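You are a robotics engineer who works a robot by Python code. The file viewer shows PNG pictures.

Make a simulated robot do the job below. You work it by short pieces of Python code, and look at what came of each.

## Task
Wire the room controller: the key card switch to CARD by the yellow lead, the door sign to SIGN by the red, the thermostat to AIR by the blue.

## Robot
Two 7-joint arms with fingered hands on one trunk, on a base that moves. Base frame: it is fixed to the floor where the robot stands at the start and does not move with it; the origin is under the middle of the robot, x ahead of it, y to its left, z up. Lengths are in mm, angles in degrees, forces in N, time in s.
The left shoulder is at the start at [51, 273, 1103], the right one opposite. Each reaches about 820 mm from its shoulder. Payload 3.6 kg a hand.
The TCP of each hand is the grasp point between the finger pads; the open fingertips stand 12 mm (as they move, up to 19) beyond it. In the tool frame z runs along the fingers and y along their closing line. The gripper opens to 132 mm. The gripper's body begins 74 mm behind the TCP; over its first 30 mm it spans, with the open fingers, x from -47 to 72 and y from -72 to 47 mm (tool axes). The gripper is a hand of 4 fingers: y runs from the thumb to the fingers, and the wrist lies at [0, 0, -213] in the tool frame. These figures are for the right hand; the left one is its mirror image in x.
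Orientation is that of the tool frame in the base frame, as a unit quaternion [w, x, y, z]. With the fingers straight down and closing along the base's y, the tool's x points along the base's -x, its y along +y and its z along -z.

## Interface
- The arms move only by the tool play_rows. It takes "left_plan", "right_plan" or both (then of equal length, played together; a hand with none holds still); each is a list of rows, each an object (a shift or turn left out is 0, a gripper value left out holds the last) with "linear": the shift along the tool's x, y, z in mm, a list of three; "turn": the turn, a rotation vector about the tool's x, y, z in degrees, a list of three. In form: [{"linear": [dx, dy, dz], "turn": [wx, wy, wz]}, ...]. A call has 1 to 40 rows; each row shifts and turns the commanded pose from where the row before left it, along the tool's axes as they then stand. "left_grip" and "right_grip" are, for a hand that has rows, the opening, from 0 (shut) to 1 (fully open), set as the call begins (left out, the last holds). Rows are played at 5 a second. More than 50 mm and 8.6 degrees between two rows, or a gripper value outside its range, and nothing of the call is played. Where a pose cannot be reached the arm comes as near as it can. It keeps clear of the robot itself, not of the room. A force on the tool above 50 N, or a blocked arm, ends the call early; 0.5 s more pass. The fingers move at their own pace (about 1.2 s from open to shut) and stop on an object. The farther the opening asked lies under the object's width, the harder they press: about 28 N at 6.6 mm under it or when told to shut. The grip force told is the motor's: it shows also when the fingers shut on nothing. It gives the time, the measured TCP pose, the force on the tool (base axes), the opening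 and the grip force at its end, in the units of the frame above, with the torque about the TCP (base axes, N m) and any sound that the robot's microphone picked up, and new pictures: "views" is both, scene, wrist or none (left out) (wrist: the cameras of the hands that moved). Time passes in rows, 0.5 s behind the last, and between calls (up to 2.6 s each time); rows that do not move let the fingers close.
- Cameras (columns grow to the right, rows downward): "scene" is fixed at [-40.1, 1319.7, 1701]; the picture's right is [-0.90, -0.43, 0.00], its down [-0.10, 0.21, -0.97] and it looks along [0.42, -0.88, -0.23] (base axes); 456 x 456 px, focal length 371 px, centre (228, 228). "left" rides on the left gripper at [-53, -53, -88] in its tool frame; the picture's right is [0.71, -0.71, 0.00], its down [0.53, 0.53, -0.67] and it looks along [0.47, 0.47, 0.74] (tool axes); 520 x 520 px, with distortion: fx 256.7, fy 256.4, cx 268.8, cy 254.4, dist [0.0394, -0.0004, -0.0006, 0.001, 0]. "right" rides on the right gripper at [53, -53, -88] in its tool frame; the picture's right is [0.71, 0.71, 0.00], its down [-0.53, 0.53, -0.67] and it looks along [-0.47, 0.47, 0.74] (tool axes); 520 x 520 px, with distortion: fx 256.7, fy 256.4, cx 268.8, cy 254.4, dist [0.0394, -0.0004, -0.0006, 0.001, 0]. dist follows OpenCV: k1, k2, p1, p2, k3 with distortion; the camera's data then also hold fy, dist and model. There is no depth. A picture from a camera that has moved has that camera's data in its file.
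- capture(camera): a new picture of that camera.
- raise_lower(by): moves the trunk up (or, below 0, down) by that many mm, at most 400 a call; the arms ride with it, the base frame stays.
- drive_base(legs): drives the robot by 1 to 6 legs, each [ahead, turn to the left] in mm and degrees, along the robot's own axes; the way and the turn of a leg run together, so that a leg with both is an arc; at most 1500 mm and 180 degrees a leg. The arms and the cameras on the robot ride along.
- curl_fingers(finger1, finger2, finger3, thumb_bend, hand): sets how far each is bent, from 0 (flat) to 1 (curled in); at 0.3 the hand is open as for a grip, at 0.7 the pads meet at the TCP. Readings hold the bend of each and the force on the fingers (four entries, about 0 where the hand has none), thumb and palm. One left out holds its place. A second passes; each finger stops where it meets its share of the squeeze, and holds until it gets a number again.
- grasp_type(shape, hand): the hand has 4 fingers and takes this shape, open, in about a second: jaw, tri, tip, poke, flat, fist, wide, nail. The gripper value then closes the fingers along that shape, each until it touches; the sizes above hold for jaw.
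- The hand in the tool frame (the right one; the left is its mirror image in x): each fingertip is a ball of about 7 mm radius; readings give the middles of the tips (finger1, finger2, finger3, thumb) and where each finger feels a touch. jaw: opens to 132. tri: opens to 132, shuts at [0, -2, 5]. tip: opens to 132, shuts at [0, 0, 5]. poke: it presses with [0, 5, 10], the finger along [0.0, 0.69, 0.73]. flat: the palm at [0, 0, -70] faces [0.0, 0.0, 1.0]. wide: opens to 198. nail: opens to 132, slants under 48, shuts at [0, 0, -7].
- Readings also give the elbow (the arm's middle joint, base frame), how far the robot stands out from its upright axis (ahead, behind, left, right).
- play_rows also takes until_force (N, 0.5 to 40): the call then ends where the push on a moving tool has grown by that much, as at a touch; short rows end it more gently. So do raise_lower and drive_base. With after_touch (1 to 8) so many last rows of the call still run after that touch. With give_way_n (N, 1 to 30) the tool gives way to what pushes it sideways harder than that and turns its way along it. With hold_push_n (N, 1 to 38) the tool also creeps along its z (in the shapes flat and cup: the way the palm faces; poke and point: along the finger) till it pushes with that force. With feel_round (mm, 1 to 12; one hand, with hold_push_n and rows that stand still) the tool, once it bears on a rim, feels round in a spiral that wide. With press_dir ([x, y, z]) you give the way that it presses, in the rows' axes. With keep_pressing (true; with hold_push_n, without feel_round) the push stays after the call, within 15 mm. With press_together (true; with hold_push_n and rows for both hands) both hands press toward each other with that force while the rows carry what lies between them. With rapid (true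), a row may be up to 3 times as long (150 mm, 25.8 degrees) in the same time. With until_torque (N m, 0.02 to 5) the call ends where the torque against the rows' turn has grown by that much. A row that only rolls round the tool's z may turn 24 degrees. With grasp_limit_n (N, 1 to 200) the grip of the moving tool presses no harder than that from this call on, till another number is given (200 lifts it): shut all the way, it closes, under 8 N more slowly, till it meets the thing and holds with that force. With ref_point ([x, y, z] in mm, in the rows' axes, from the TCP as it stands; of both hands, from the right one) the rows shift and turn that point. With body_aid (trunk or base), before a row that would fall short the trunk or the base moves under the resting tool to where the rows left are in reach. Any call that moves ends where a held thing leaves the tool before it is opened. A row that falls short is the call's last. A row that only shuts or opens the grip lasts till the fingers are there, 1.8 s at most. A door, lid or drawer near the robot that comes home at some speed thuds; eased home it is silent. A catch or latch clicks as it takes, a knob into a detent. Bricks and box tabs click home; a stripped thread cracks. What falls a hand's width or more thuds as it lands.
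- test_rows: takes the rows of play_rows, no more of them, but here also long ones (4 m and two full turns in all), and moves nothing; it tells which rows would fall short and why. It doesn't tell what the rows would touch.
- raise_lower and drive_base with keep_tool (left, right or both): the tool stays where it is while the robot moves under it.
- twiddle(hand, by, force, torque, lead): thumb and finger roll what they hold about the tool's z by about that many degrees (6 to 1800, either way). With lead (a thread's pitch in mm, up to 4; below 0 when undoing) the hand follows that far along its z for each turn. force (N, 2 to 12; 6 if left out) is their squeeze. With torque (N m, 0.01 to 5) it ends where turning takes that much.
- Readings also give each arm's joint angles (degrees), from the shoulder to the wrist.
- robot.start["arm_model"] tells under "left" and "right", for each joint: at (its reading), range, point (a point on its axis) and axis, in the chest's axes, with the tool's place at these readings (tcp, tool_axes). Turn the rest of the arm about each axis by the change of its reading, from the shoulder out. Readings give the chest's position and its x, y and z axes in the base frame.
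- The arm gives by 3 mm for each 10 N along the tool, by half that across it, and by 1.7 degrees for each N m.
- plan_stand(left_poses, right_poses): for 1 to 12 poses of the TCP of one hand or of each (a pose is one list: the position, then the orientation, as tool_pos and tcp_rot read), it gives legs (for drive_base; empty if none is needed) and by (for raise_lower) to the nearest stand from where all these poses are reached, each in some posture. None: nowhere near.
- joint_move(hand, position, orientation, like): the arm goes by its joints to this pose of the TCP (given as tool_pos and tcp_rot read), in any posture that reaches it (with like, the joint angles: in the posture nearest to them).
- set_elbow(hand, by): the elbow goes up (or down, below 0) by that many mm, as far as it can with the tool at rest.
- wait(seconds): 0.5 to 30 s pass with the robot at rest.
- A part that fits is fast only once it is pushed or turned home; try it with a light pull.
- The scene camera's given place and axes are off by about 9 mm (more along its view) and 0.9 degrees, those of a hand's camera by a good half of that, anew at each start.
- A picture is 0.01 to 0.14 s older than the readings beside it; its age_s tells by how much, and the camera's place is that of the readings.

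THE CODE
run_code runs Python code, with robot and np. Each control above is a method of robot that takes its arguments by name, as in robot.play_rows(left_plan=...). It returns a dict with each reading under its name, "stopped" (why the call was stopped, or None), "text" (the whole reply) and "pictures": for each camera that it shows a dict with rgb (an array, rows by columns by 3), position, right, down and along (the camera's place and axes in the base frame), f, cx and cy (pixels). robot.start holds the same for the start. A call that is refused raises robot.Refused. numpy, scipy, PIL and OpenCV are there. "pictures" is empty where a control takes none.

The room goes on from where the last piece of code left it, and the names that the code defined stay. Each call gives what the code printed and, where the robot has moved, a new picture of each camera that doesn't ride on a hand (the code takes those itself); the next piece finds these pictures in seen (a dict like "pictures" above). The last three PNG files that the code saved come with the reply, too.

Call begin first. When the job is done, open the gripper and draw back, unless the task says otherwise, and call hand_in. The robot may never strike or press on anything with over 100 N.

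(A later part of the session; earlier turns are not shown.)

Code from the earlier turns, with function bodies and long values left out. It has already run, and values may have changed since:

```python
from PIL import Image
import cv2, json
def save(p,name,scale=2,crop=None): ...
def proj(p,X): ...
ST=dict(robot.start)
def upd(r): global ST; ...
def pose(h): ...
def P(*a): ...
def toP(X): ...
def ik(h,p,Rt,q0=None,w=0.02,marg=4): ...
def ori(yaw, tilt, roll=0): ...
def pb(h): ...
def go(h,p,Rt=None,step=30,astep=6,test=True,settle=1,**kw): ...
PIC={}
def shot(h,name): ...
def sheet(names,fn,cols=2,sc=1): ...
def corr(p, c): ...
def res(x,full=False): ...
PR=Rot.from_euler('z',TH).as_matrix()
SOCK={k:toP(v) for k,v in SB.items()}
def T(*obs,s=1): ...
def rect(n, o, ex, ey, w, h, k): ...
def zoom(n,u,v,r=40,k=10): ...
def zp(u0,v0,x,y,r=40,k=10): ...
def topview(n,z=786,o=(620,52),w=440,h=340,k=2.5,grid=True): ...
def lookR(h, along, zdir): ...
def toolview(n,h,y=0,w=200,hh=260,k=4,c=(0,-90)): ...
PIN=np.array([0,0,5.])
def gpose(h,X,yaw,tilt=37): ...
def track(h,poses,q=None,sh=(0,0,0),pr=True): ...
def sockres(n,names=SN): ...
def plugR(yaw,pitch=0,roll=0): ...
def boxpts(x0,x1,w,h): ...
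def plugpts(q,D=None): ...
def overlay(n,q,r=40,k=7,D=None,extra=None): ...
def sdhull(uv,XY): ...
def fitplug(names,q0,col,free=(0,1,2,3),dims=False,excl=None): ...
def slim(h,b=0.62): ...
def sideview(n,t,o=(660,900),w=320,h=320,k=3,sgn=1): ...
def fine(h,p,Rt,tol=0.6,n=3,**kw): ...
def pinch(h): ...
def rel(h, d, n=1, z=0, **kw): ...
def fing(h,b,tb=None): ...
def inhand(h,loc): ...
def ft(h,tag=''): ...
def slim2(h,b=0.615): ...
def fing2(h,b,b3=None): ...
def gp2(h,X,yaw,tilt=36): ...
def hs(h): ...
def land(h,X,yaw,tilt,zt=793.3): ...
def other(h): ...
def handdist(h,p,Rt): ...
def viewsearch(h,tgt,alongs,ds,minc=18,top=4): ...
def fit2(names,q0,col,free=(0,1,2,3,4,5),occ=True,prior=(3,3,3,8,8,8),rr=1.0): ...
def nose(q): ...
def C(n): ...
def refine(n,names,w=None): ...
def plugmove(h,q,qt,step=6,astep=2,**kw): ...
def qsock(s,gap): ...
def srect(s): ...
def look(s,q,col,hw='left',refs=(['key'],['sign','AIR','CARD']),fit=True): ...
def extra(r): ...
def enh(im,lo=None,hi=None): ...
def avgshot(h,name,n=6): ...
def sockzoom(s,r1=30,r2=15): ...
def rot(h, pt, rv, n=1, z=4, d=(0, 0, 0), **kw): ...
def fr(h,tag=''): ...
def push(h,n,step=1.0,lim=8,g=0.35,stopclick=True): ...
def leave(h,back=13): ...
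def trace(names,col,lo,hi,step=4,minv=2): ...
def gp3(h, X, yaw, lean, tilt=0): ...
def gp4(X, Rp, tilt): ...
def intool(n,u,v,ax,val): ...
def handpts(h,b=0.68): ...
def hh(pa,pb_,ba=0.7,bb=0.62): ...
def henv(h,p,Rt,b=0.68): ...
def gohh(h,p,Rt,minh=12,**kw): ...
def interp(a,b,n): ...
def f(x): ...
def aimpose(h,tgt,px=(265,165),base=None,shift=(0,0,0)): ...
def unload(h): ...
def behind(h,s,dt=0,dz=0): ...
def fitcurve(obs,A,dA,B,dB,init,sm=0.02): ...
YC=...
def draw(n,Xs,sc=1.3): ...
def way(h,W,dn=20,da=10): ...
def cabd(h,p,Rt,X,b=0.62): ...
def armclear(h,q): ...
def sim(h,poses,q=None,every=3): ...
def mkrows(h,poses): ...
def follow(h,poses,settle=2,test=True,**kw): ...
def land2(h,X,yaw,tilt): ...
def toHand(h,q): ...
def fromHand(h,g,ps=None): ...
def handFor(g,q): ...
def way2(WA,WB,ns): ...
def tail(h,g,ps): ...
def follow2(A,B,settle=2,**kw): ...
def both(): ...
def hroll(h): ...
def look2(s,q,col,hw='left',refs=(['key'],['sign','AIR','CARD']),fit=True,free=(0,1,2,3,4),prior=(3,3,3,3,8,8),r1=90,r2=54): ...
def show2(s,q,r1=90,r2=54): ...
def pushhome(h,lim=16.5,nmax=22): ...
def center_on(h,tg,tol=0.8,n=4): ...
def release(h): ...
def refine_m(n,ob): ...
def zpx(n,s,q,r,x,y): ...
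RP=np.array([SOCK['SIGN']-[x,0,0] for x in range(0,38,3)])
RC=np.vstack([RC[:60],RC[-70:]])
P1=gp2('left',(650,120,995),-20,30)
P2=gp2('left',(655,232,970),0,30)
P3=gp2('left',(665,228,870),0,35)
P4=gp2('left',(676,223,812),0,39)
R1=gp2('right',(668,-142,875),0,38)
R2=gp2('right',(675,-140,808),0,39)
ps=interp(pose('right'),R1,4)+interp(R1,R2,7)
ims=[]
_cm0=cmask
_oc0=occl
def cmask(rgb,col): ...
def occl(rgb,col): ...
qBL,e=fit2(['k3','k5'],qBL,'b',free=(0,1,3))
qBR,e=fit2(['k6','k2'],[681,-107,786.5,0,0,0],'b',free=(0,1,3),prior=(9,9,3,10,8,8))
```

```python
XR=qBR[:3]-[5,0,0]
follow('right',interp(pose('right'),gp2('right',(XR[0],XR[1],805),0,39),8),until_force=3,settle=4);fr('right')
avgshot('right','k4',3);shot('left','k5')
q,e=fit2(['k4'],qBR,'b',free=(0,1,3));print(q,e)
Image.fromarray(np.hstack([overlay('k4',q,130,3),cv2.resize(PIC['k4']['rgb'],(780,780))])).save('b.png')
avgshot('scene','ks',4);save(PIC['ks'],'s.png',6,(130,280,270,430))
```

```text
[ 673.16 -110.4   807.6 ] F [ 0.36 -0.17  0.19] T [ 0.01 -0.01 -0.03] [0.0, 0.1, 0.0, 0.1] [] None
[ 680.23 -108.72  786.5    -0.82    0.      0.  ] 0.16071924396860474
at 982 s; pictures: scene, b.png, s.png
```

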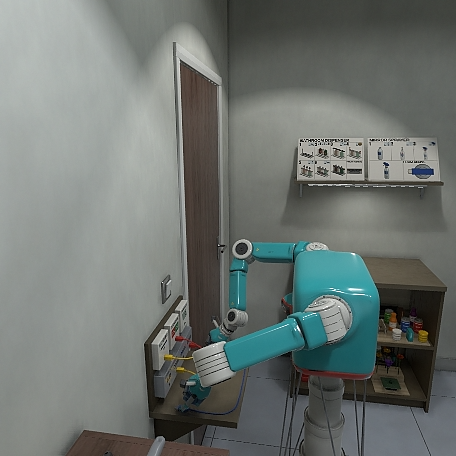

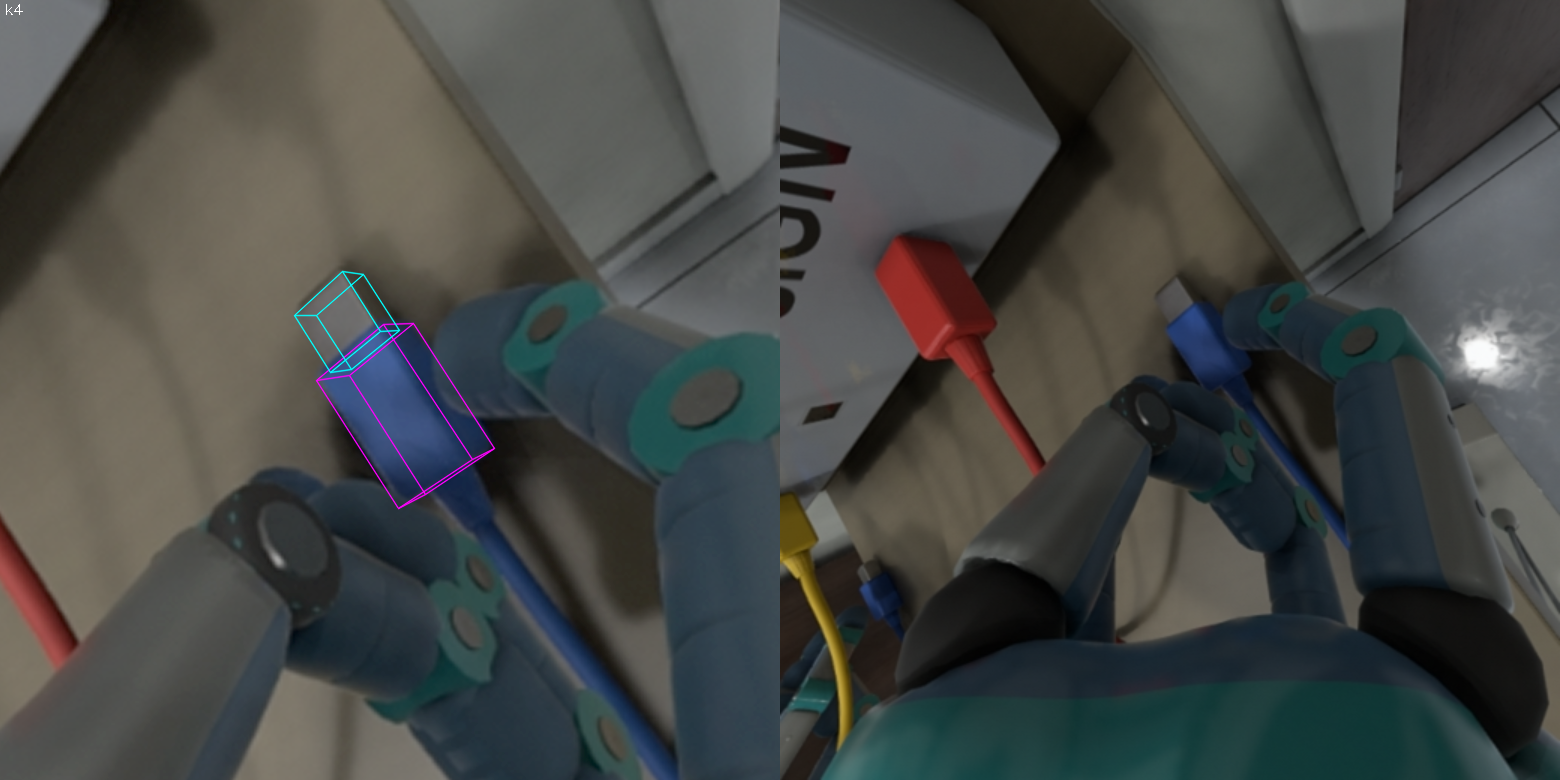

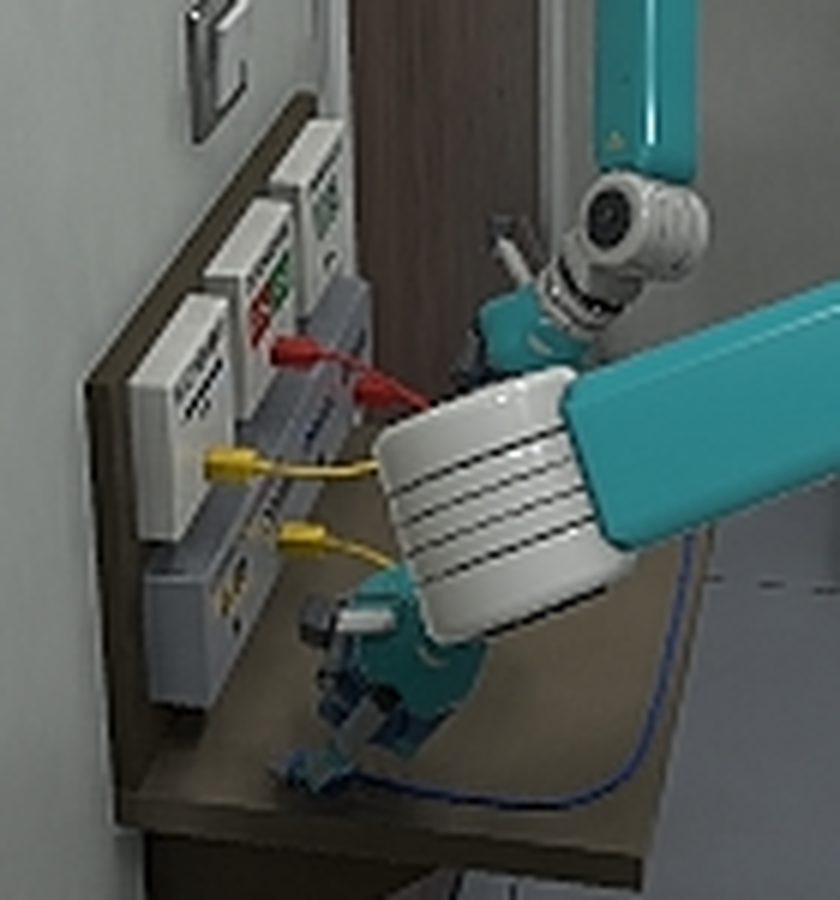

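```python
land2('right',(675.8,-108.6),-0.3,39)
avgshot('right','k4',3);qBR,e=fit2(['k4'],qBR,'b',free=(0,1,3));print(qBR,e,'pinch in plug',plugR(qBR[3]).T@(inhand('right',PIN)-qBR[:3]))
fing2('left',0.62)
land2('left',(675.0,222.2),0.7,39)
avgshot('left','k5',3);qBL,e=fit2(['k5'],qBL,'b',free=(0,1,3));print(qBL,e,'pinch in plug',plugR(qBL[3]).T@(inhand('left',PIN)-qBL[:3]))
Image.fromarray(np.hstack([overlay('k5',qBL,100,3,extra=np.array([inhand('left',PIN)])),overlay('k4',qBR,100,3,extra=np.array([inhand('right',PIN)]))])).save('b.png')
```

```text
right P [ 674.14 -108.08  808.  ] F [0.17 0.58 0.3 ] tips [19.8, -0.2, 4.7] [-19.4, -0.3, 5.8] ff [0.0, 0.1, 0.1, 0.0, 0.0, 0.0] bend [0.62, 0.87, 0.62, 1.0] gf 0.0 None
right P [ 672.55 -107.83  794.1 ] F [-0.26 -0.55  0.  ] tips [19.8, -0.2, 4.7] [-19.4, -0.3, 5.8] ff [0.0, 0.0, 0.0, 0.0, 0.0, 0.0] bend [0.62, 0.87, 0.62, 1.0] gf 0.1 None
[ 675.02 -107.63  789.71] [0.09, -0.39, -0.25] [0.1, 0.1, 0.1, 0.0, 0.1, 0.0]
[ 675.06 -107.53  789.82] [-0.17, -0.04, -0.31] [0.2, 0.0, 0.0, 0.1, 0.1, 0.0]
[ 675.62 -106.98  789.7 ] [0.01, 0.08, 0.18] [0.0, 0.1, 0.0, 0.0, 0.0, 0.0]
[ 675.85 -106.94  789.91] [-0.15, -0.16, 0.09] [0.0, 0.0, 0.0, 0.0, 0.0, 0.0]
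[ 674.58 -106.99  788.71] [0.63, -0.26, 0.94] [0.0, 0.0, 0.9, 0.0, 0.1, 0.1]
right P [ 671.94 -107.76  793.8 ] F [0.15 0.16 0.2 ] tips [19.8, -0.2, 4.7] [-19.4, -0.3, 5.8] ff [0.0, 0.0, 0.0, 0.0, 0.0, 0.1] bend [0.62, 0.87, 0.62, 1.0] gf 0.1 None
[-0.09, -0.25, 0.08]
[ 679.9  -109.27  786.5     0.93    0.      0.  ] 0.2221601397626198 pinch in plug [-4.79  1.59  3.41]
left P [671.44 223.04 806.7 ] F [ 0.   0.  -0.2] tips [-20.1, 0.1, 4.9] [19.6, -0.4, 5.2] ff [0.0, 0.0, 0.0, 0.1, 0.1, 0.0] bend [0.62, 0.87, 0.62, 1.0] gf 0.0 None
left P [672.61 221.35 796.7 ] F [-0.59 -0.25  0.1 ] tips [-20.1, 0.1, 4.9] [19.6, -0.4, 5.2] ff [0.1, 0.0, 0.0, 0.0, 0.1, 0.0] bend [0.62, 0.87, 0.62, 1.0] gf 0.2 None
[676.41 221.14 790.92] [-0.18, 0.09, -0.37] [0.0, 0.0, 0.0, 0.0, 0.0, 0.0]
[676.23 220.88 790.92] [-0.06, 0.0, -0.03] [0.0, 0.0, 0.0, 0.0, 0.0, 0.0]
[676.96 220.88 791.22] [0.53, 0.18, -0.04] [0.0, 0.0, 0.0, 0.1, 0.0, 0.0]
[676.38 218.86 790.32] [-0.31, 0.06, 0.1] [0.1, 0.1, 0.0, 0.0, 0.0, 0.0]
[676.47 218.83 790.32] [-0.26, 0.0, -0.03] [0.0, 0.0, 0.0, 0.0, 0.1, 0.0]
[676.02 219.08 790.02] [0.1, -0.31, 0.36] [0.0, 0.0, 0.0, 0.0, 0.0, 0.0]
[676.77 219.46 788.73] [-0.05, 0.08, 1.1] [0.1, 0.0, 2.4, 0.1, 0.0, 0.0]
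left P [672.89 221.58 792.5 ] F [ 0.4   1.03 -0.6 ] tips [-20.3, -0.6, 5.4] [20.6, -0.1, 4.4] ff [0.0, 0.0, 0.0, 0.0, 0.1, 0.0] bend [0.62, 0.87, 0.62, 1.0] gf 0.0 None
[-0.15, 0.17, -0.16]
[679.96 222.55 786.5    0.19   0.     0.  ] 0.21200230958733823 pinch in plug [-3.93 -0.88  2.12]
at 1002 s; pictures: scene, b.png
```

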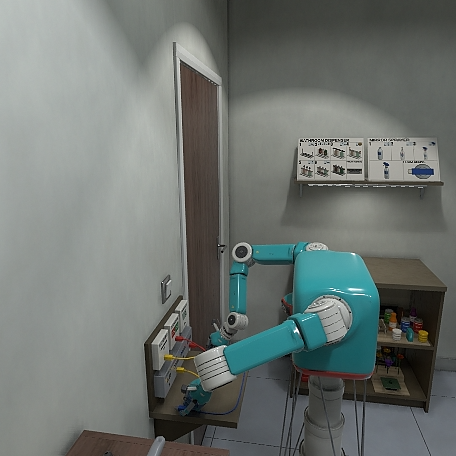

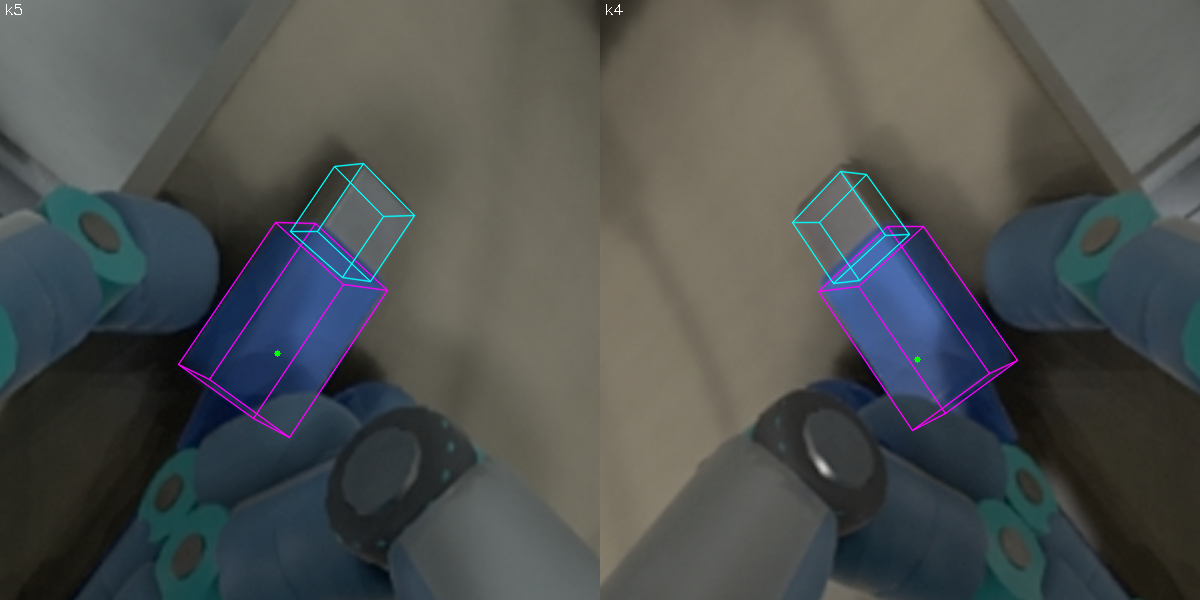

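```python
rel('right',(-0.8,-1.0,0.1),1,3);rel('left',(-1.5,0.6,0.4),1,3)
for h in ('right','left'):
    fing2(h,0.655);hs(h);fing2(h,0.8);upd(robot.wait(seconds=0.5));hs(h);print(ST[h+'_touch'])
avgshot('left','bl0',5);avgshot('right','br0',5)
qBL,e=fit2(['bl0'],qBL,'b',free=(0,1,3));print(qBL,e,'pinch in plug',plugR(qBL[3]).T@(inhand('left',PIN)-qBL[:3]))
qBR,e=fit2(['br0'],qBR,'b',free=(0,1,3));print(qBR,e,'pinch in plug',plugR(qBR[3]).T@(inhand('right',PIN)-qBR[:3]))
GL=toHand('left',qBL);GR=toHand('right',qBR);print(GL,GR)
Image.fromarray(np.hstack([overlay('bl0',qBL,100,3),overlay('br0',qBR,100,3)])).save('b.png')
sheet(['bl0','br0'],'a.png',2,1.3)
```

```text
right P [ 672.02 -108.92  792.8 ] F [-0.3  0.4 -0.2] tips [14.8, -0.3, 5.1] [-15.7, -0.5, 5.6] ff [0.1, 0.0, 0.1, 0.0, 0.0, 0.1] bend [0.65, 0.87, 0.65, 1.0] gf 0.1 None
right P [ 672.02 -108.92  792.8 ] F [-0.28 -0.23 -1.5 ] tips [11.5, 0.4, 3.8] [-12.0, 0.4, 3.4] ff [9.1, 0.0, 9.1, 0.1, 0.0, 0.0] bend [0.67, 0.87, 0.68, 1.0] gf 9.3 None
[[8.4, 0.3, 3.9], None, [-7.0, -0.3, 3.7], None]
left P [672.06 220.15 794.2 ] F [-0.77  0.22  0.5 ] tips [-15.6, 0.0, 6.2] [14.8, -0.2, 4.6] ff [0.0, 0.0, 0.0, 0.0, 0.0, 0.0] bend [0.65, 0.87, 0.65, 1.0] gf 0.1 None
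left P [672.06 220.15 794.1 ] F [-0.48  0.14  0.7 ] tips [-11.9, 0.2, 5.3] [11.7, 0.3, 3.0] ff [8.8, 0.0, 8.7, 0.1, 0.0, 0.0] bend [0.67, 0.86, 0.67, 1.0] gf 8.5 None
[[-8.3, 0.3, 4.9], None, [8.4, -0.7, 3.6], None]
[680.2  222.75 786.5   -0.01   0.     0.  ] 0.3677315710116256 pinch in plug [-4.98 -2.51  3.73]
[ 679.39 -106.88  786.5    -4.57    0.      0.  ] 0.1861019955467041 pinch in plug [-4.04 -2.38  2.42]
(array([-2.39, -1.53, 11.08]), array([[ 0.02, -1.  , -0.01],
       [-0.77, -0.01, -0.63],
       [ 0.63,  0.02, -0.77]])) (array([-2.08, -1.73,  9.53]), array([[ 0.07, -1.  , -0.  ],
       [-0.77, -0.06, -0.63],
       [ 0.63,  0.05, -0.78]]))
at 1009 s; pictures: scene, b.png, a.png
```

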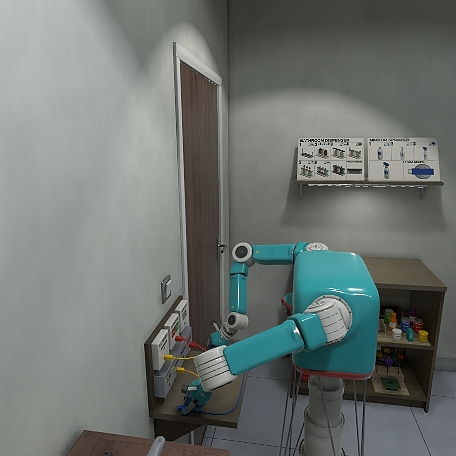

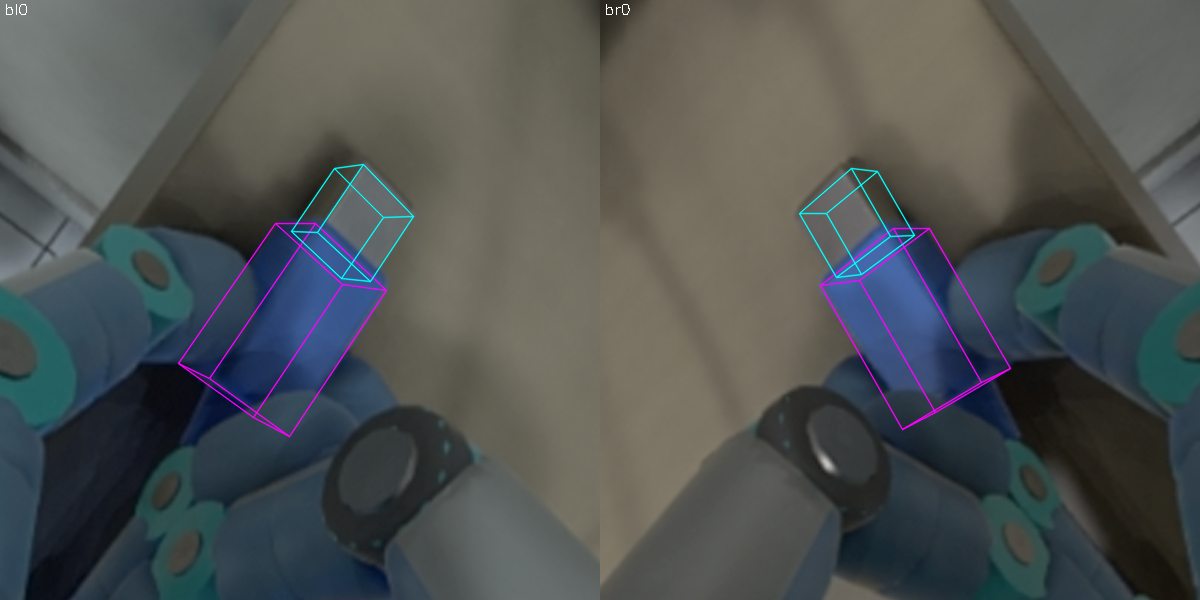

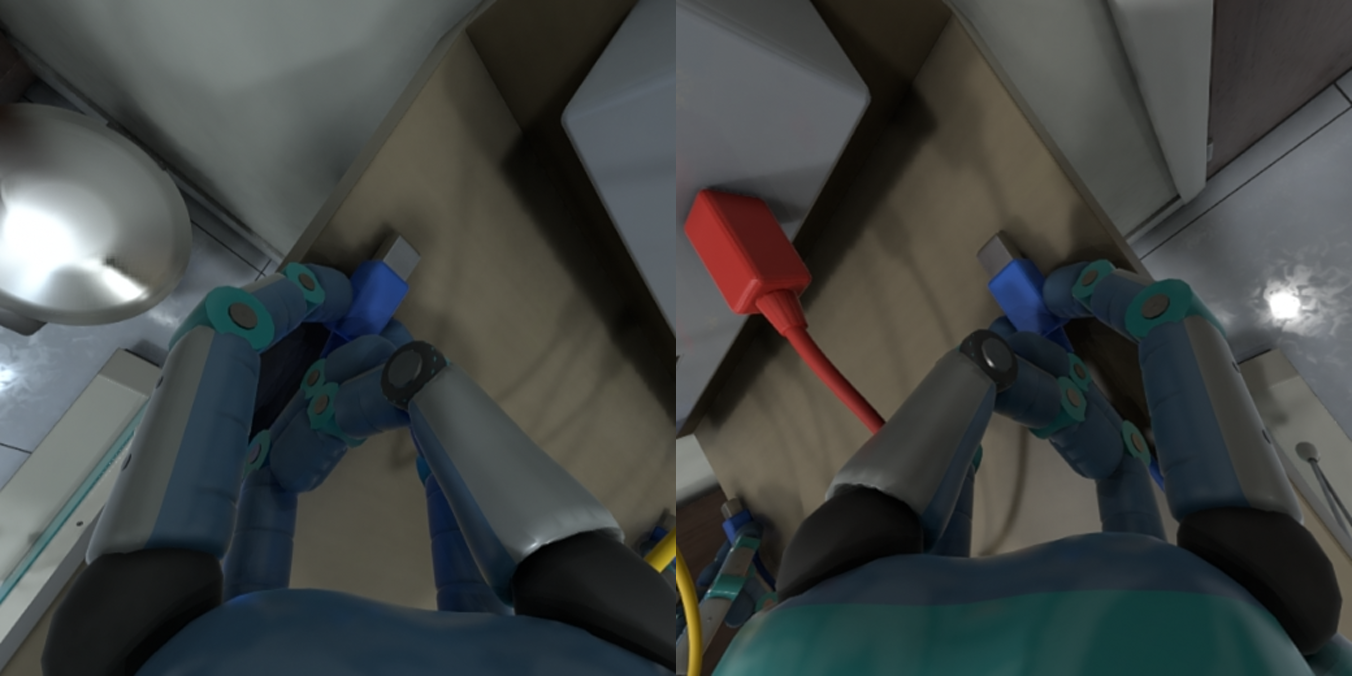

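```python
RCa=np.vstack([RC,RP])
for X in [(690,-150,810),(690,-150,825),(695,-160,800),(680,-160,810)]:
  for px in [(60,260),(100,220)]:
    Bp=aimpose('right',SOCK['AIR']-[20,0,0],px,base=gp2('right',X,0,39))
    cam=toP(Bp[0]+Bp[1]@[53,-53,-88]);d=SOCK['AIR']-[12,0,0]-cam;y=cam+d*(95-cam[1])/d[1]
    qq,e=ik('right',*Bp);print(X,px,'plug',np.round(fromHand('right',GR,Bp)),'cam',np.round(cam),'at CARD',np.round(y),'env %.0f red %.0f'%(henv('right',*Bp),cabd('right',*Bp,RCa,0.68)),np.round(qq),round(e,1))
```

```text
(690, -150, 810) (60, 260) plug [ 669. -120.  824.   14.   -0.   14.] cam [ 673. -203.  916.] at CARD [714.  95. 862.] env 35 red 21 [  82.   51. -121.  109.    0.  -31.  -52.] 0.0
(690, -150, 810) (100, 220) plug [ 661. -109.  837.   19.    1.   22.] cam [ 673. -203.  916.] at CARD [714.  95. 862.] env 45 red 19 [  75.   57. -112.  109.   -6.  -20.  -54.] 0.0
(690, -150, 825) (60, 260) plug [ 668. -124.  836.   14.   -1.   12.] cam [ 673. -203.  931.] at CARD [714.  95. 865.] env 48 red 28 [  86.   51. -124.  111.    5.  -31.  -53.] 0.0
(690, -150, 825) (100, 220) plug [ 660. -112.  849.   19.   -0.   20.] cam [ 673. -203.  931.] at CARD [714.  95. 865.] env 58 red 25 [  80.   57. -116.  111.   -1.  -21.  -55.] 0.0
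(695, -160, 800) (60, 260) plug [ 673. -128.  817.   15.    0.   15.] cam [ 678. -213.  906.] at CARD [716.  95. 859.] env 27 red 28 [  79.   53. -119.  107.   -3.  -27.  -52.] 0.0
(695, -160, 800) (100, 220) plug [ 664. -117.  829.   20.    2.   23.] cam [ 678. -213.  906.] at CARD [716.  95. 859.] env 38 red 25 [  70.   58. -108.  106.   -7.  -16.  -56.] 0.0
(680, -160, 810) (60, 260) plug [ 662. -130.  825.   13.    0.   14.] cam [ 663. -213.  916.] at CARD [712.  95. 862.] env 35 red 32 [  81.   53. -121.  111.   -2.  -33.  -51.] 0.0
(680, -160, 810) (100, 220) plug [ 653. -119.  837.   18.    2.   22.] cam [ 663. -213.  916.] at CARD [712.  95. 862.] env 46 red 29 [  73.   59. -112.  111.   -8.  -22.  -53.] 0.0
at 1009 s; pictures: none, as the robot has not moved
```

```python
GL=(np.array([-1.0,GL[0][1],GL[0][2]]),ori(0,39,270).T@PR);GR=(np.array([0,GR[0][1],GR[0][2]]),ori(0,39,270).T@PR)
Bp=aimpose('right',SOCK['AIR']-[20,0,0],(70,250),base=gp2('right',(690,-150,818),0,39))
B1=gp2('right',(675,-112,803),0,39);B2=gp2('right',(670,-128,815),3,39)
follow('right',interp(pose('right'),B1,3)+interp(B1,B2,4)+interp(B2,Bp,6),until_force=3);hs('right')
A1=gp2('left',(674,218,812),0,39);A2=gp2('left',(672,200,850),0,39);A3=handFor(GL,qsock('AIR',30));A4=handFor(GL,qsock('AIR',14))
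ps=interp(pose('left'),A1,4)+interp(A1,A2,6)+interp(A2,A3,4)+interp(A3,A4,4);print([round(cabd('left',*a,YC[::2],0.68)) for a in ps])
follow('left',ps,until_force=3,settle=4);hs('left');pb('left')
q=look2('AIR',qsock('AIR',14),'b','left',refs=(['AIR'],['SPARE']),r2=30,fit=False);sheet(['g1','g2'],'a.png',2,1.3)
avgshot('scene','ks',4);save(PIC['ks'],'s.png',6,(130,280,270,430))
```

```text
right P [ 660.24 -123.    840.3 ] F [-0.45  0.24  0.2 ] tips [11.5, 0.4, 3.8] [-12.0, 0.4, 3.4] ff [9.1, 0.0, 9.1, 0.1, 0.0, 0.0] bend [0.67, 0.87, 0.68, 1.0] gf 9.4 None
[36, 37, 38, 39, 37, 36, 34, 29, 25, 21, 16, 11, 6, 1, 2, 2, 3, 3]
left P [690.4  179.24 854.3 ] F [ 0.36 -0.21 -1.  ] tips [-11.9, 0.2, 5.3] [11.7, 0.3, 3.0] ff [8.9, 0.0, 8.7, 0.0, 0.0, 0.1] bend [0.67, 0.87, 0.67, 1.0] gf 8.8 None
left P [690.4  179.24 854.3 ] z [0.63, -0.0, -0.78] x [0.0, -1.0, 0.0] F [ 0.36 -0.21 -1.  ] w 35.2 J [76, 38, -100, 107, 30, -69, -72] elb [ 525.  435. 1158.] None
g1 dv [-0.21  1.42  0.33 -0.14 -0.04  0.01] res [-0.  0.] area [np.float64(0.96)]
g2 dv [ 0.16 -0.14  0.06  0.03  0.04  0.03] res [ 0. -0.] area [np.float64(0.87)]
at 1017 s; pictures: scene, b.png, a.png, s.png
```

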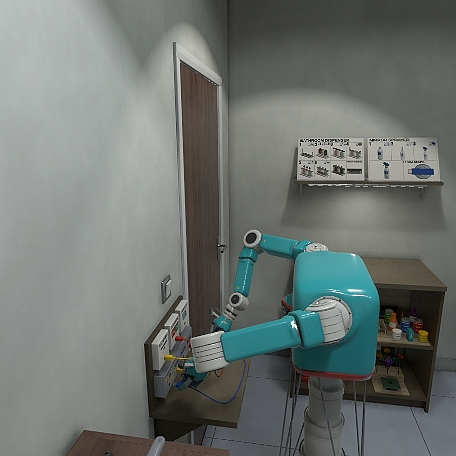

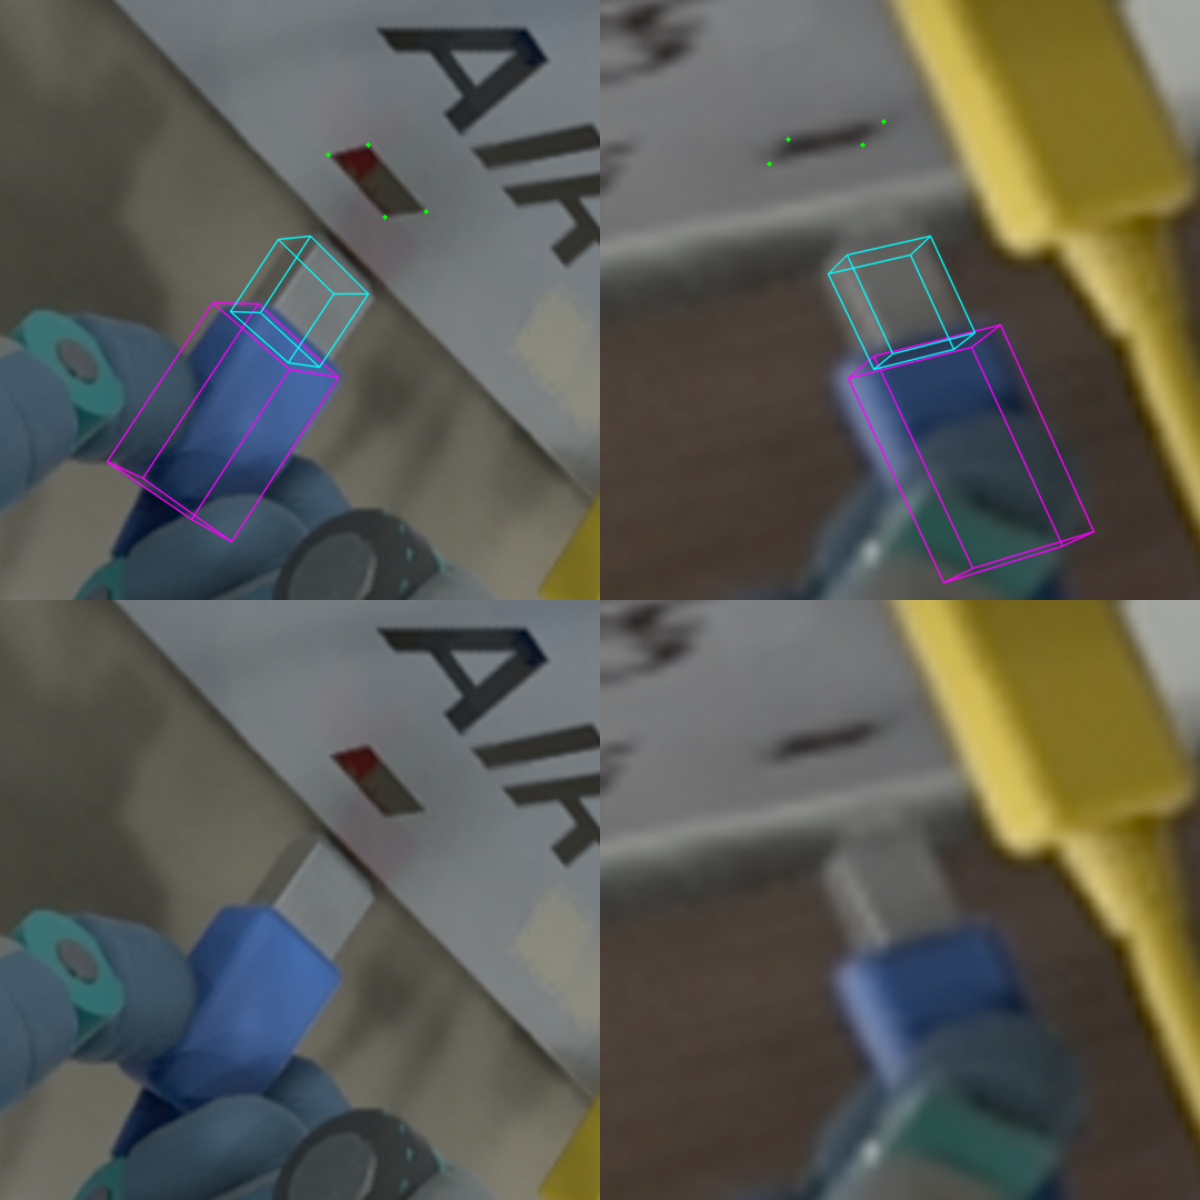

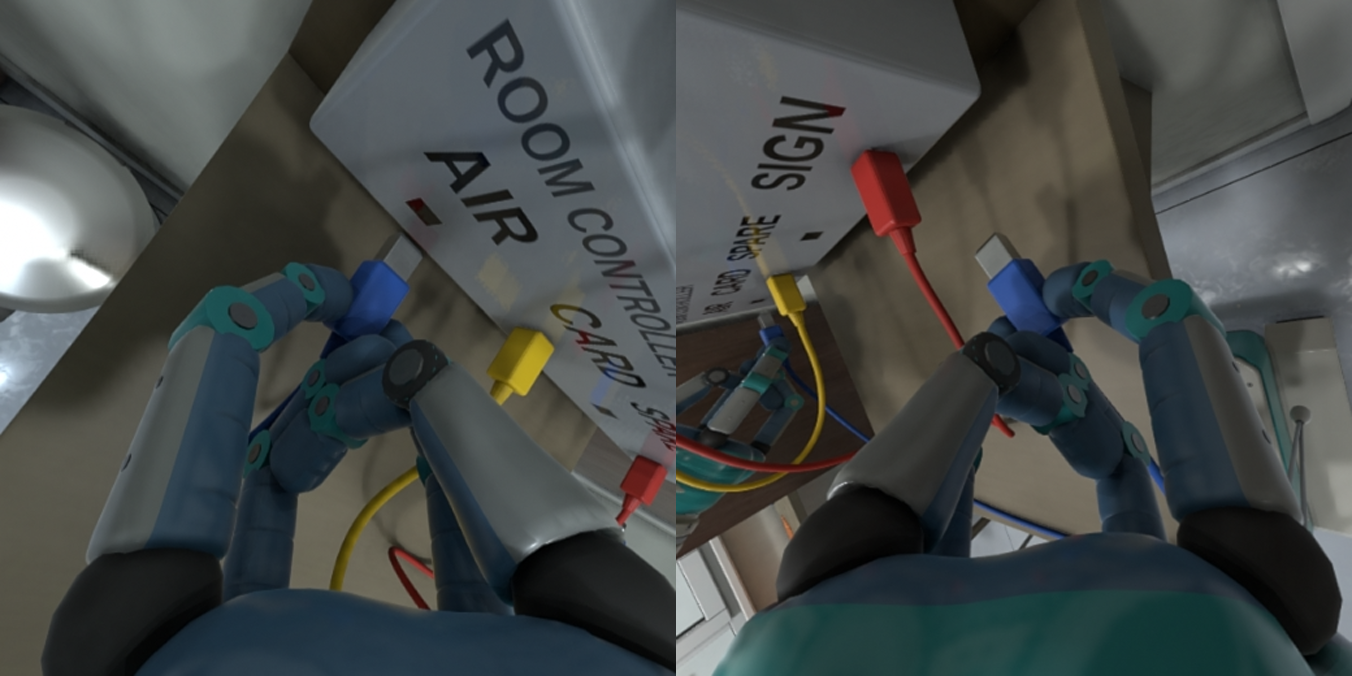

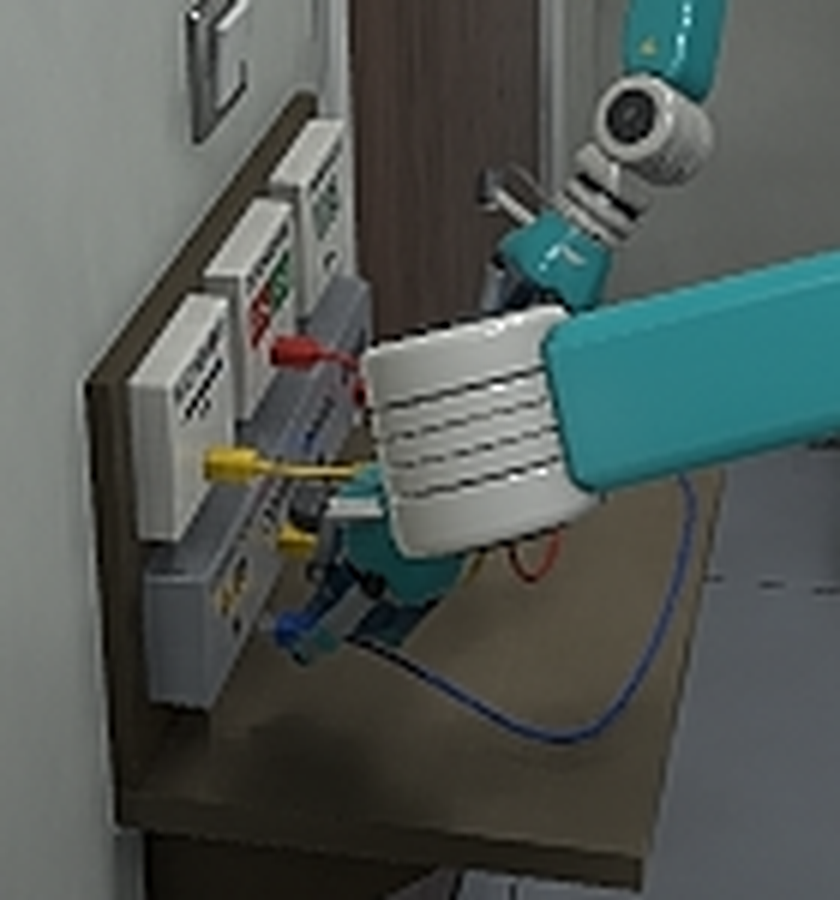

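```python
rel('left',(10,0.4,-0.8),4,3,until_force=2);fr('left')
r=push('left',15,1.0,6.5)
```

```text
[699.83 180.88 852.7 ] F [ 0.1  -0.05  0.12] T [ 0.   -0.02  0.02] [8.8, 0.0, 8.8, 0.0] [] None
0 [701.32 181.7  853.4 ] F [-0.38 -0.28 -0.14] [8.7, 0.0, 8.8, 0.0] -11.9 11.7 [] None
1 [703.33 181.11 851.8 ] F [-0.06  0.16 -0.02] [8.8, 0.1, 8.9, 0.1] -11.9 11.7 [] None
2 [703.81 180.97 851.4 ] F [ 0.1  -0.06 -0.19] [8.8, 0.0, 8.7, 0.0] -11.9 11.7 [] None
3 [704.79 181.11 852.4 ] F [-0.23 -0.16 -0.25] [8.8, 0.0, 8.8, 0.1] -11.9 11.7 [] None
4 [705.46 181.64 853.  ] F [-0.84  0.01  0.01] [8.8, 0.0, 8.9, 0.0] -11.9 11.7 [] None
5 [706.5 180.2 853. ] F [-1.59 -0.29 -0.26] [9.2, 0.0, 9.0, 0.1] -11.9 11.7 [] None
6 [707.01 180.15 852.6 ] F [-2.01  0.23  0.13] [9.2, 0.0, 9.2, 0.0] -11.9 11.7 [] None
7 [709.01 180.93 853.4 ] F [-3.25  0.   -0.33] [9.3, 0.0, 9.4, 0.0] -11.9 11.7 [] None
8 [709.45 181.01 853.6 ] F [-3.54  0.32 -0.13] [9.5, 0.0, 9.5, 0.1] -11.9 11.7 [] None
9 [707.96 181.65 852.8 ] F [-3.84  0.24 -0.25] [9.6, 0.1, 9.5, 0.1] -11.9 11.7 [] None
10 [710.88 182.36 853.3 ] F [-3.21 -0.17 -0.51] [9.6, 0.1, 9.6, 0.0] -11.9 11.7 [] None
11 [711.36 182.22 852.9 ] F [-4.16 -0.16  0.09] [9.6, 0.0, 9.6, 0.1] -11.9 11.7 [] None
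12 [711.42 181.37 852.  ] F [-5.55  0.53  0.13] [10.2, 0.1, 9.5, 0.0] -11.9 11.7 [] None
13 [711.96 181.43 852.1 ] F [-6.66  0.31  0.14] [10.5, 0.0, 9.9, 0.0] -11.9 11.7 [] None
at 1035 s; pictures: scene
```

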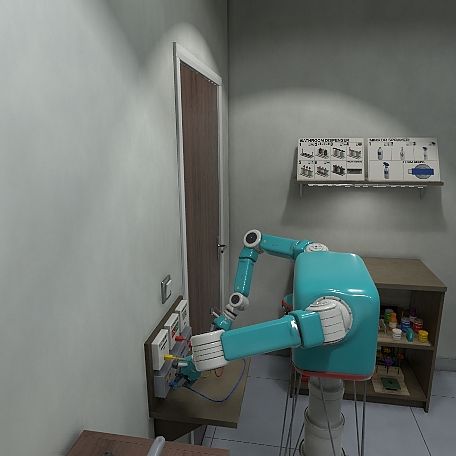

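```python
r=push('left',1,1.0,8)
q=look2('AIR',qsock('AIR',-7),'b','left',refs=([],['SPARE']),r1=67,r2=30,fit=False);print(inhand('left',PIN))
```

```text
0 [713.12 181.82 853.2 ] F [-7.62  0.55  0.08] [10.5, 0.0, 10.0, 0.0] -11.9 11.7 [] None
g2 dv [-0.15  0.1  -0.07 -0.02 -0.04 -0.02] res [-0.  0.] area [np.float64(0.88)]
[716.25 181.81 849.3 ]
at 1037 s; pictures: scene, b.png
```

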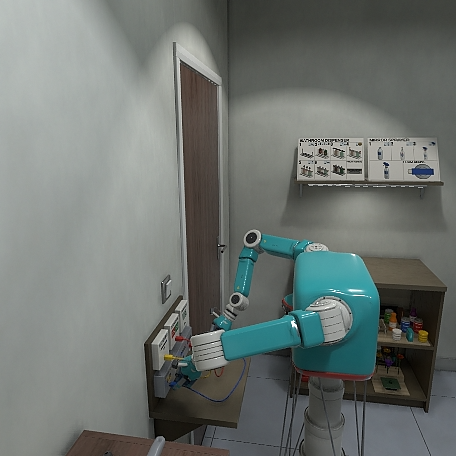

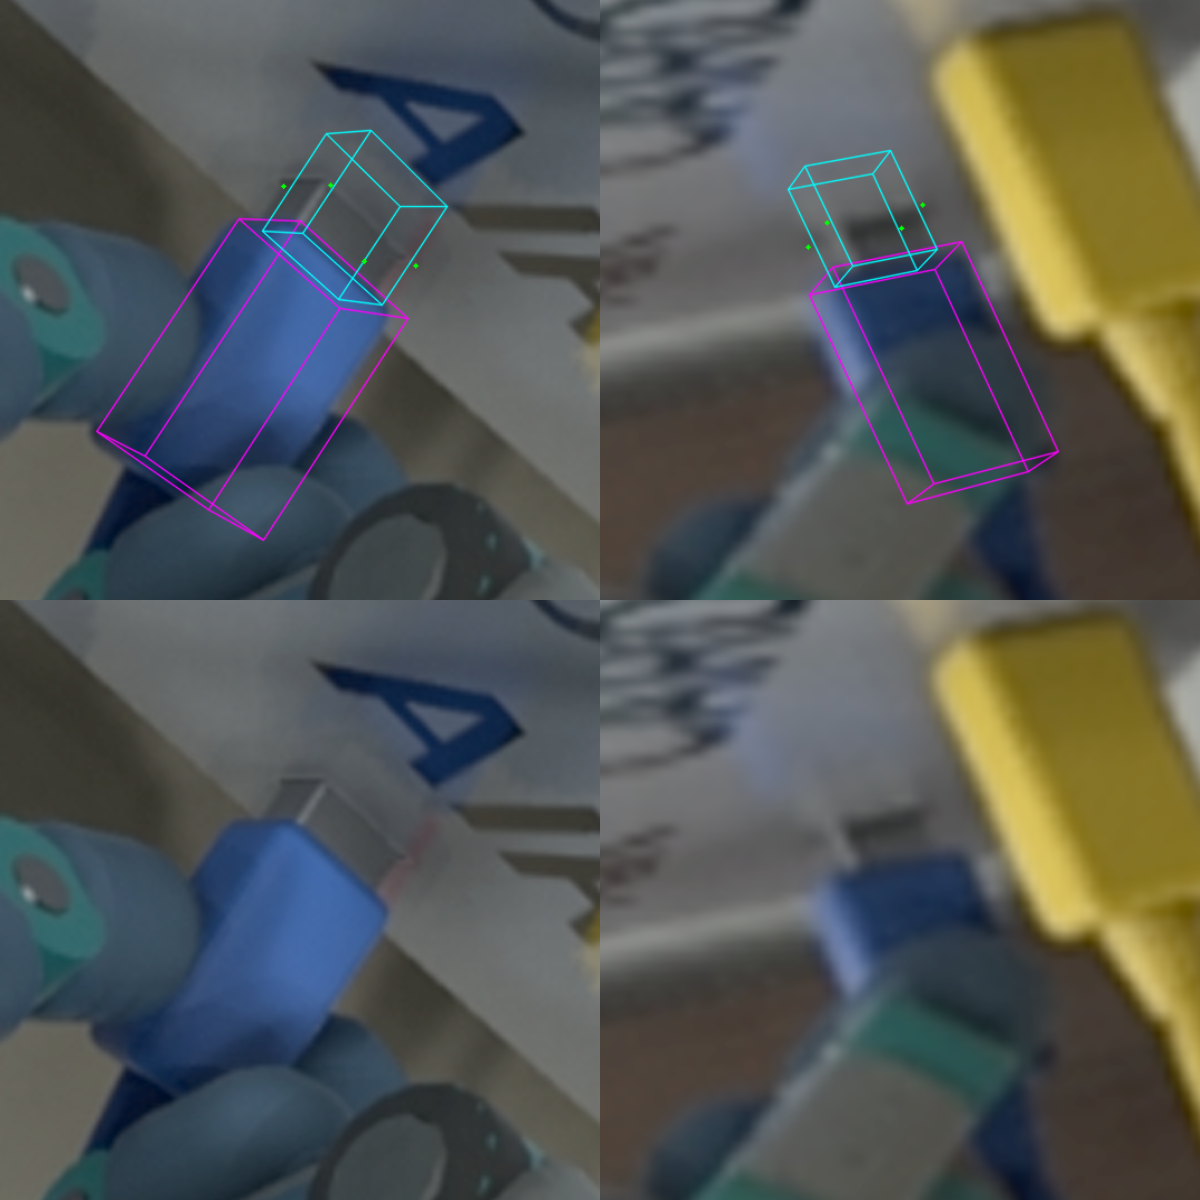

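```python
unload('left')
fing2('left',0.62);hs('left')
go('left',*gp2('left',SOCK['AIR']+[-41.5,0.3,-0.3],0,36),step=5,astep=2,settle=3)
center_on('left',SOCK['AIR']+[-41.3,0.3,-0.3],1.3)
fing2('left',0.69);hs('left');fing2('left',0.70);hs('left');print(ST['left_touch'])
q=look2('AIR',qsock('AIR',-6.5),'b','left',refs=([],['SPARE']),r1=90,r2=45,fit=False)
```

```text
[711.7  182.33 851.6 ] F [-4.43 -0.45  0.56] T [0.03 0.   0.  ] [9.6, 0.0, 10.0, 0.0] [] None
 [710.98 183.06 852.1 ] F [ 0.62 -0.99 -0.09] T [-0.01 -0.01 -0.05] [8.5, 0.0, 9.6, 0.0] [] None
left P [710.55 183.4  852.1 ] F [-0.26 -0.55  0.2 ] tips [-19.8, 0.1, 5.3] [19.3, 0.4, 5.0] ff [0.0, 0.0, 0.0, 0.0, 0.0, 0.0] bend [0.62, 0.86, 0.62, 1.0] gf 0.0 None
pinch at [697.24 181.87 845.77]
left P [694.16 181.79 849.7 ] F [-0.26  0.91  0.  ] tips [-7.7, 0.0, 4.7] [8.7, 0.6, 6.1] ff [0.9, 0.1, 0.7, 0.0, 0.0, 0.0] bend [0.69, 0.87, 0.68, 1.0] gf 1.1 None
left P [693.72 181.71 849.8 ] F [-1.8  -0.83  0.6 ] tips [-7.6, -0.5, 5.7] [7.2, 0.2, 6.5] ff [4.6, 0.0, 4.8, 0.0, 0.1, 0.1] bend [0.69, 0.86, 0.69, 1.0] gf 5.0 None
[[-3.0, -0.8, 6.1], None, [3.7, -1.5, 6.4], None]
g2 dv [ 0.41  0.1   0.28 -0.04  0.13  0.01] res [0. 0.] area [np.float64(0.87)]
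at 1047 s; pictures: scene, b.png
```

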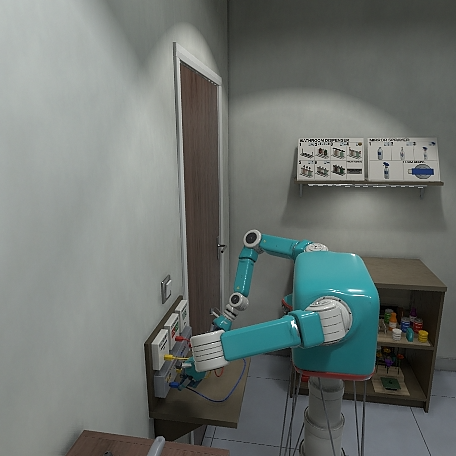

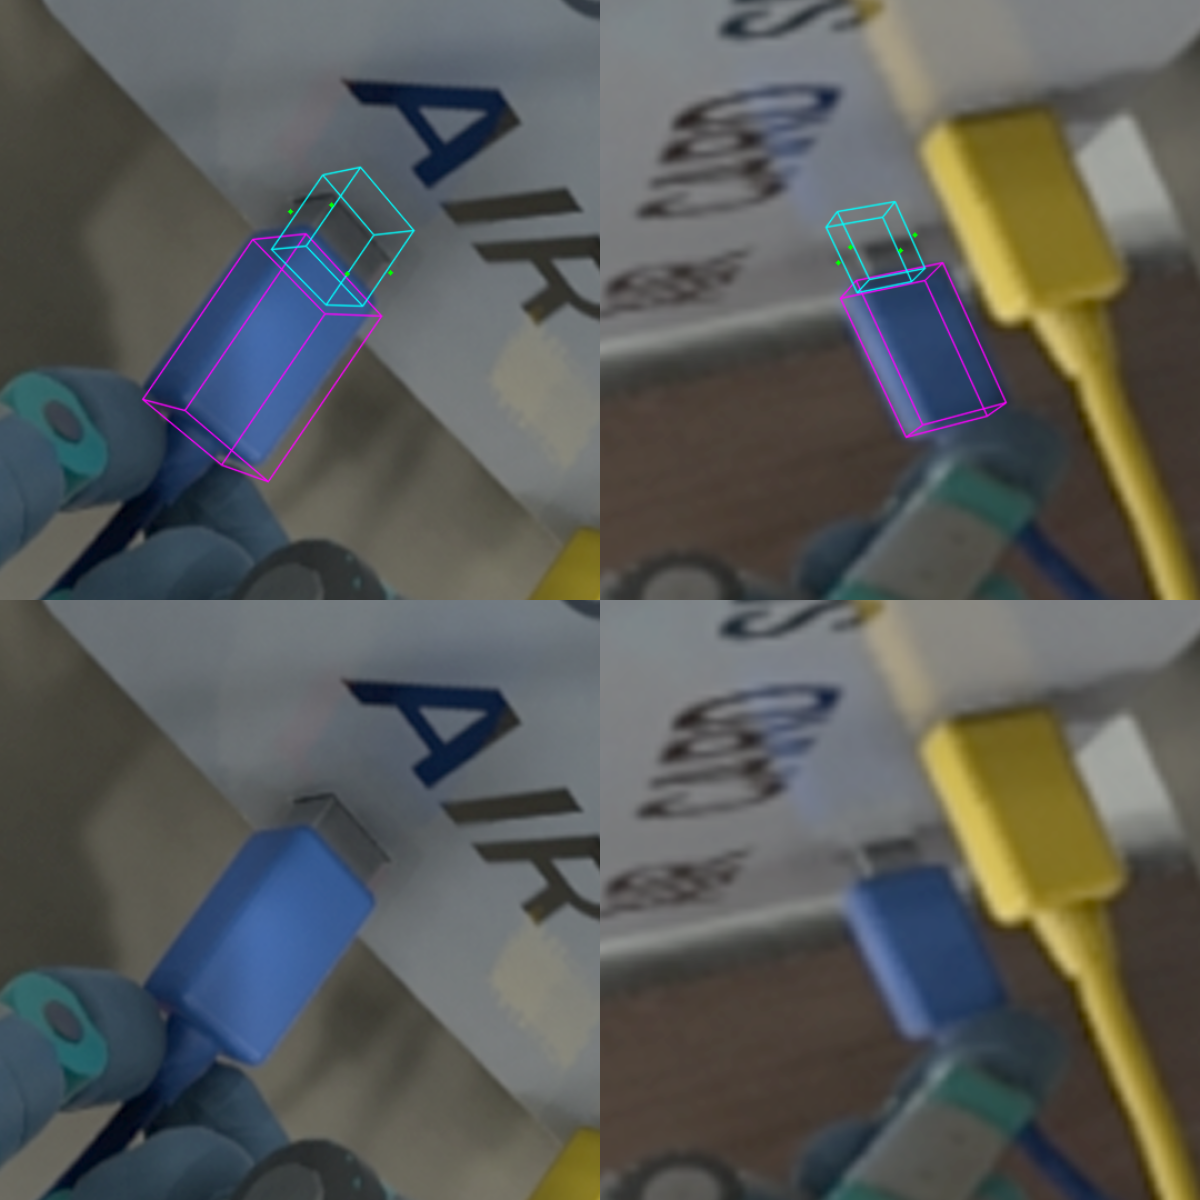

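```python
r=push('left',20,1.4,16.5,g=0.2,stopclick=False)
```

```text
0 [694.13 181.7  849.7 ] F [-3.23 -0.18  0.05] [5.1, 0.0, 5.2, 0.1] -7.6 7.2 [] None
1 [694.45 181.71 849.5 ] F [-4.85  0.2   0.26] [5.3, 0.1, 5.6, 0.1] -7.6 7.2 [] None
2 [695.64 181.88 849.  ] F [-6.5  -0.26 -0.19] [5.8, 0.0, 5.8, 0.0] -7.6 7.2 [] None
3 [696.15 181.84 848.6 ] F [-7.79 -0.14  0.11] [5.9, 0.0, 6.3, 0.1] -7.6 7.2 [] None
4 [696.82 180.19 848.2 ] F [-8.4   0.48  0.15] [7.0, 0.0, 4.6, 0.1] -7.0 8.7 [] None
5 [696.09 178.74 848.5 ] F [-10.56  -0.39   0.2 ] [3.2, 0.0, 10.1, 0.1] -10.6 4.8 [] None
6 [700.56 182.33 849.  ] F [-8.84  1.07  0.19] [9.8, 0.1, 2.9, 0.0] -2.0 13.1 ['heard: snap'] None
Traceback (most recent call last):
  File "code168", line 2, in <module>
    r=push('left',20,1.4,16.5,g=0.2,stopclick=False)
  File "code63", line 9, in push
    F=toP(r[h+'_mean force']);t=r[h+'_fingertips'];print(i,toP(r[h+'_tool_pos']),'F',F,r[h+'_finger forces'][:4],t[0][0],t[2][0],extra(r),r['stopped'])
          ~^^^^^^^^^^^^^^^^^
KeyError: 'left_mean force'
at 1057 s; pictures: scene
```

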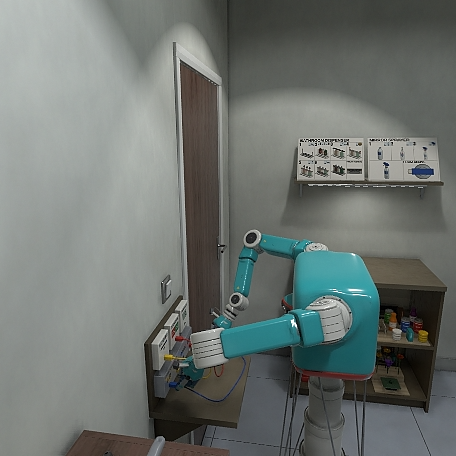

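```python
print(ST['stopped']);hs('left');hs('right')
q=look2('AIR',qsock('AIR',-12),'b','left',refs=([],['SPARE']),r1=90,r2=45,fit=False)
```

```text
stopped in row 2 (left hand): the held thing left the tool; the commanded pose is now the measured one
left P [701.78 181.15 848.9 ] F [-2.35  0.89  0.  ] tips [-10.2, -0.3, 7.0] [8.0, 0.7, 6.3] ff [4.4, 0.0, 4.2, 0.0, 0.0, 0.1] bend [0.67, 0.86, 0.69, 1.0] gf 3.4 stopped in row 2 (left hand): the held thing left the tool; the commanded pose is now the measured one
right P [ 660.91 -124.65  839.9 ] F [ 0.34 -0.62 -0.6 ] tips [11.5, 0.4, 3.8] [-12.0, 0.4, 3.4] ff [9.2, 0.0, 9.0, 0.0, 0.0, 0.1] bend [0.67, 0.87, 0.68, 1.0] gf 9.2 stopped in row 2 (left hand): the held thing left the tool; the commanded pose is now the measured one
g2 dv [ 0.42  0.07  0.28 -0.03  0.13  0.01] res [0. 0.] area [np.float64(0.87)]
at 1057 s; pictures: b.png
```

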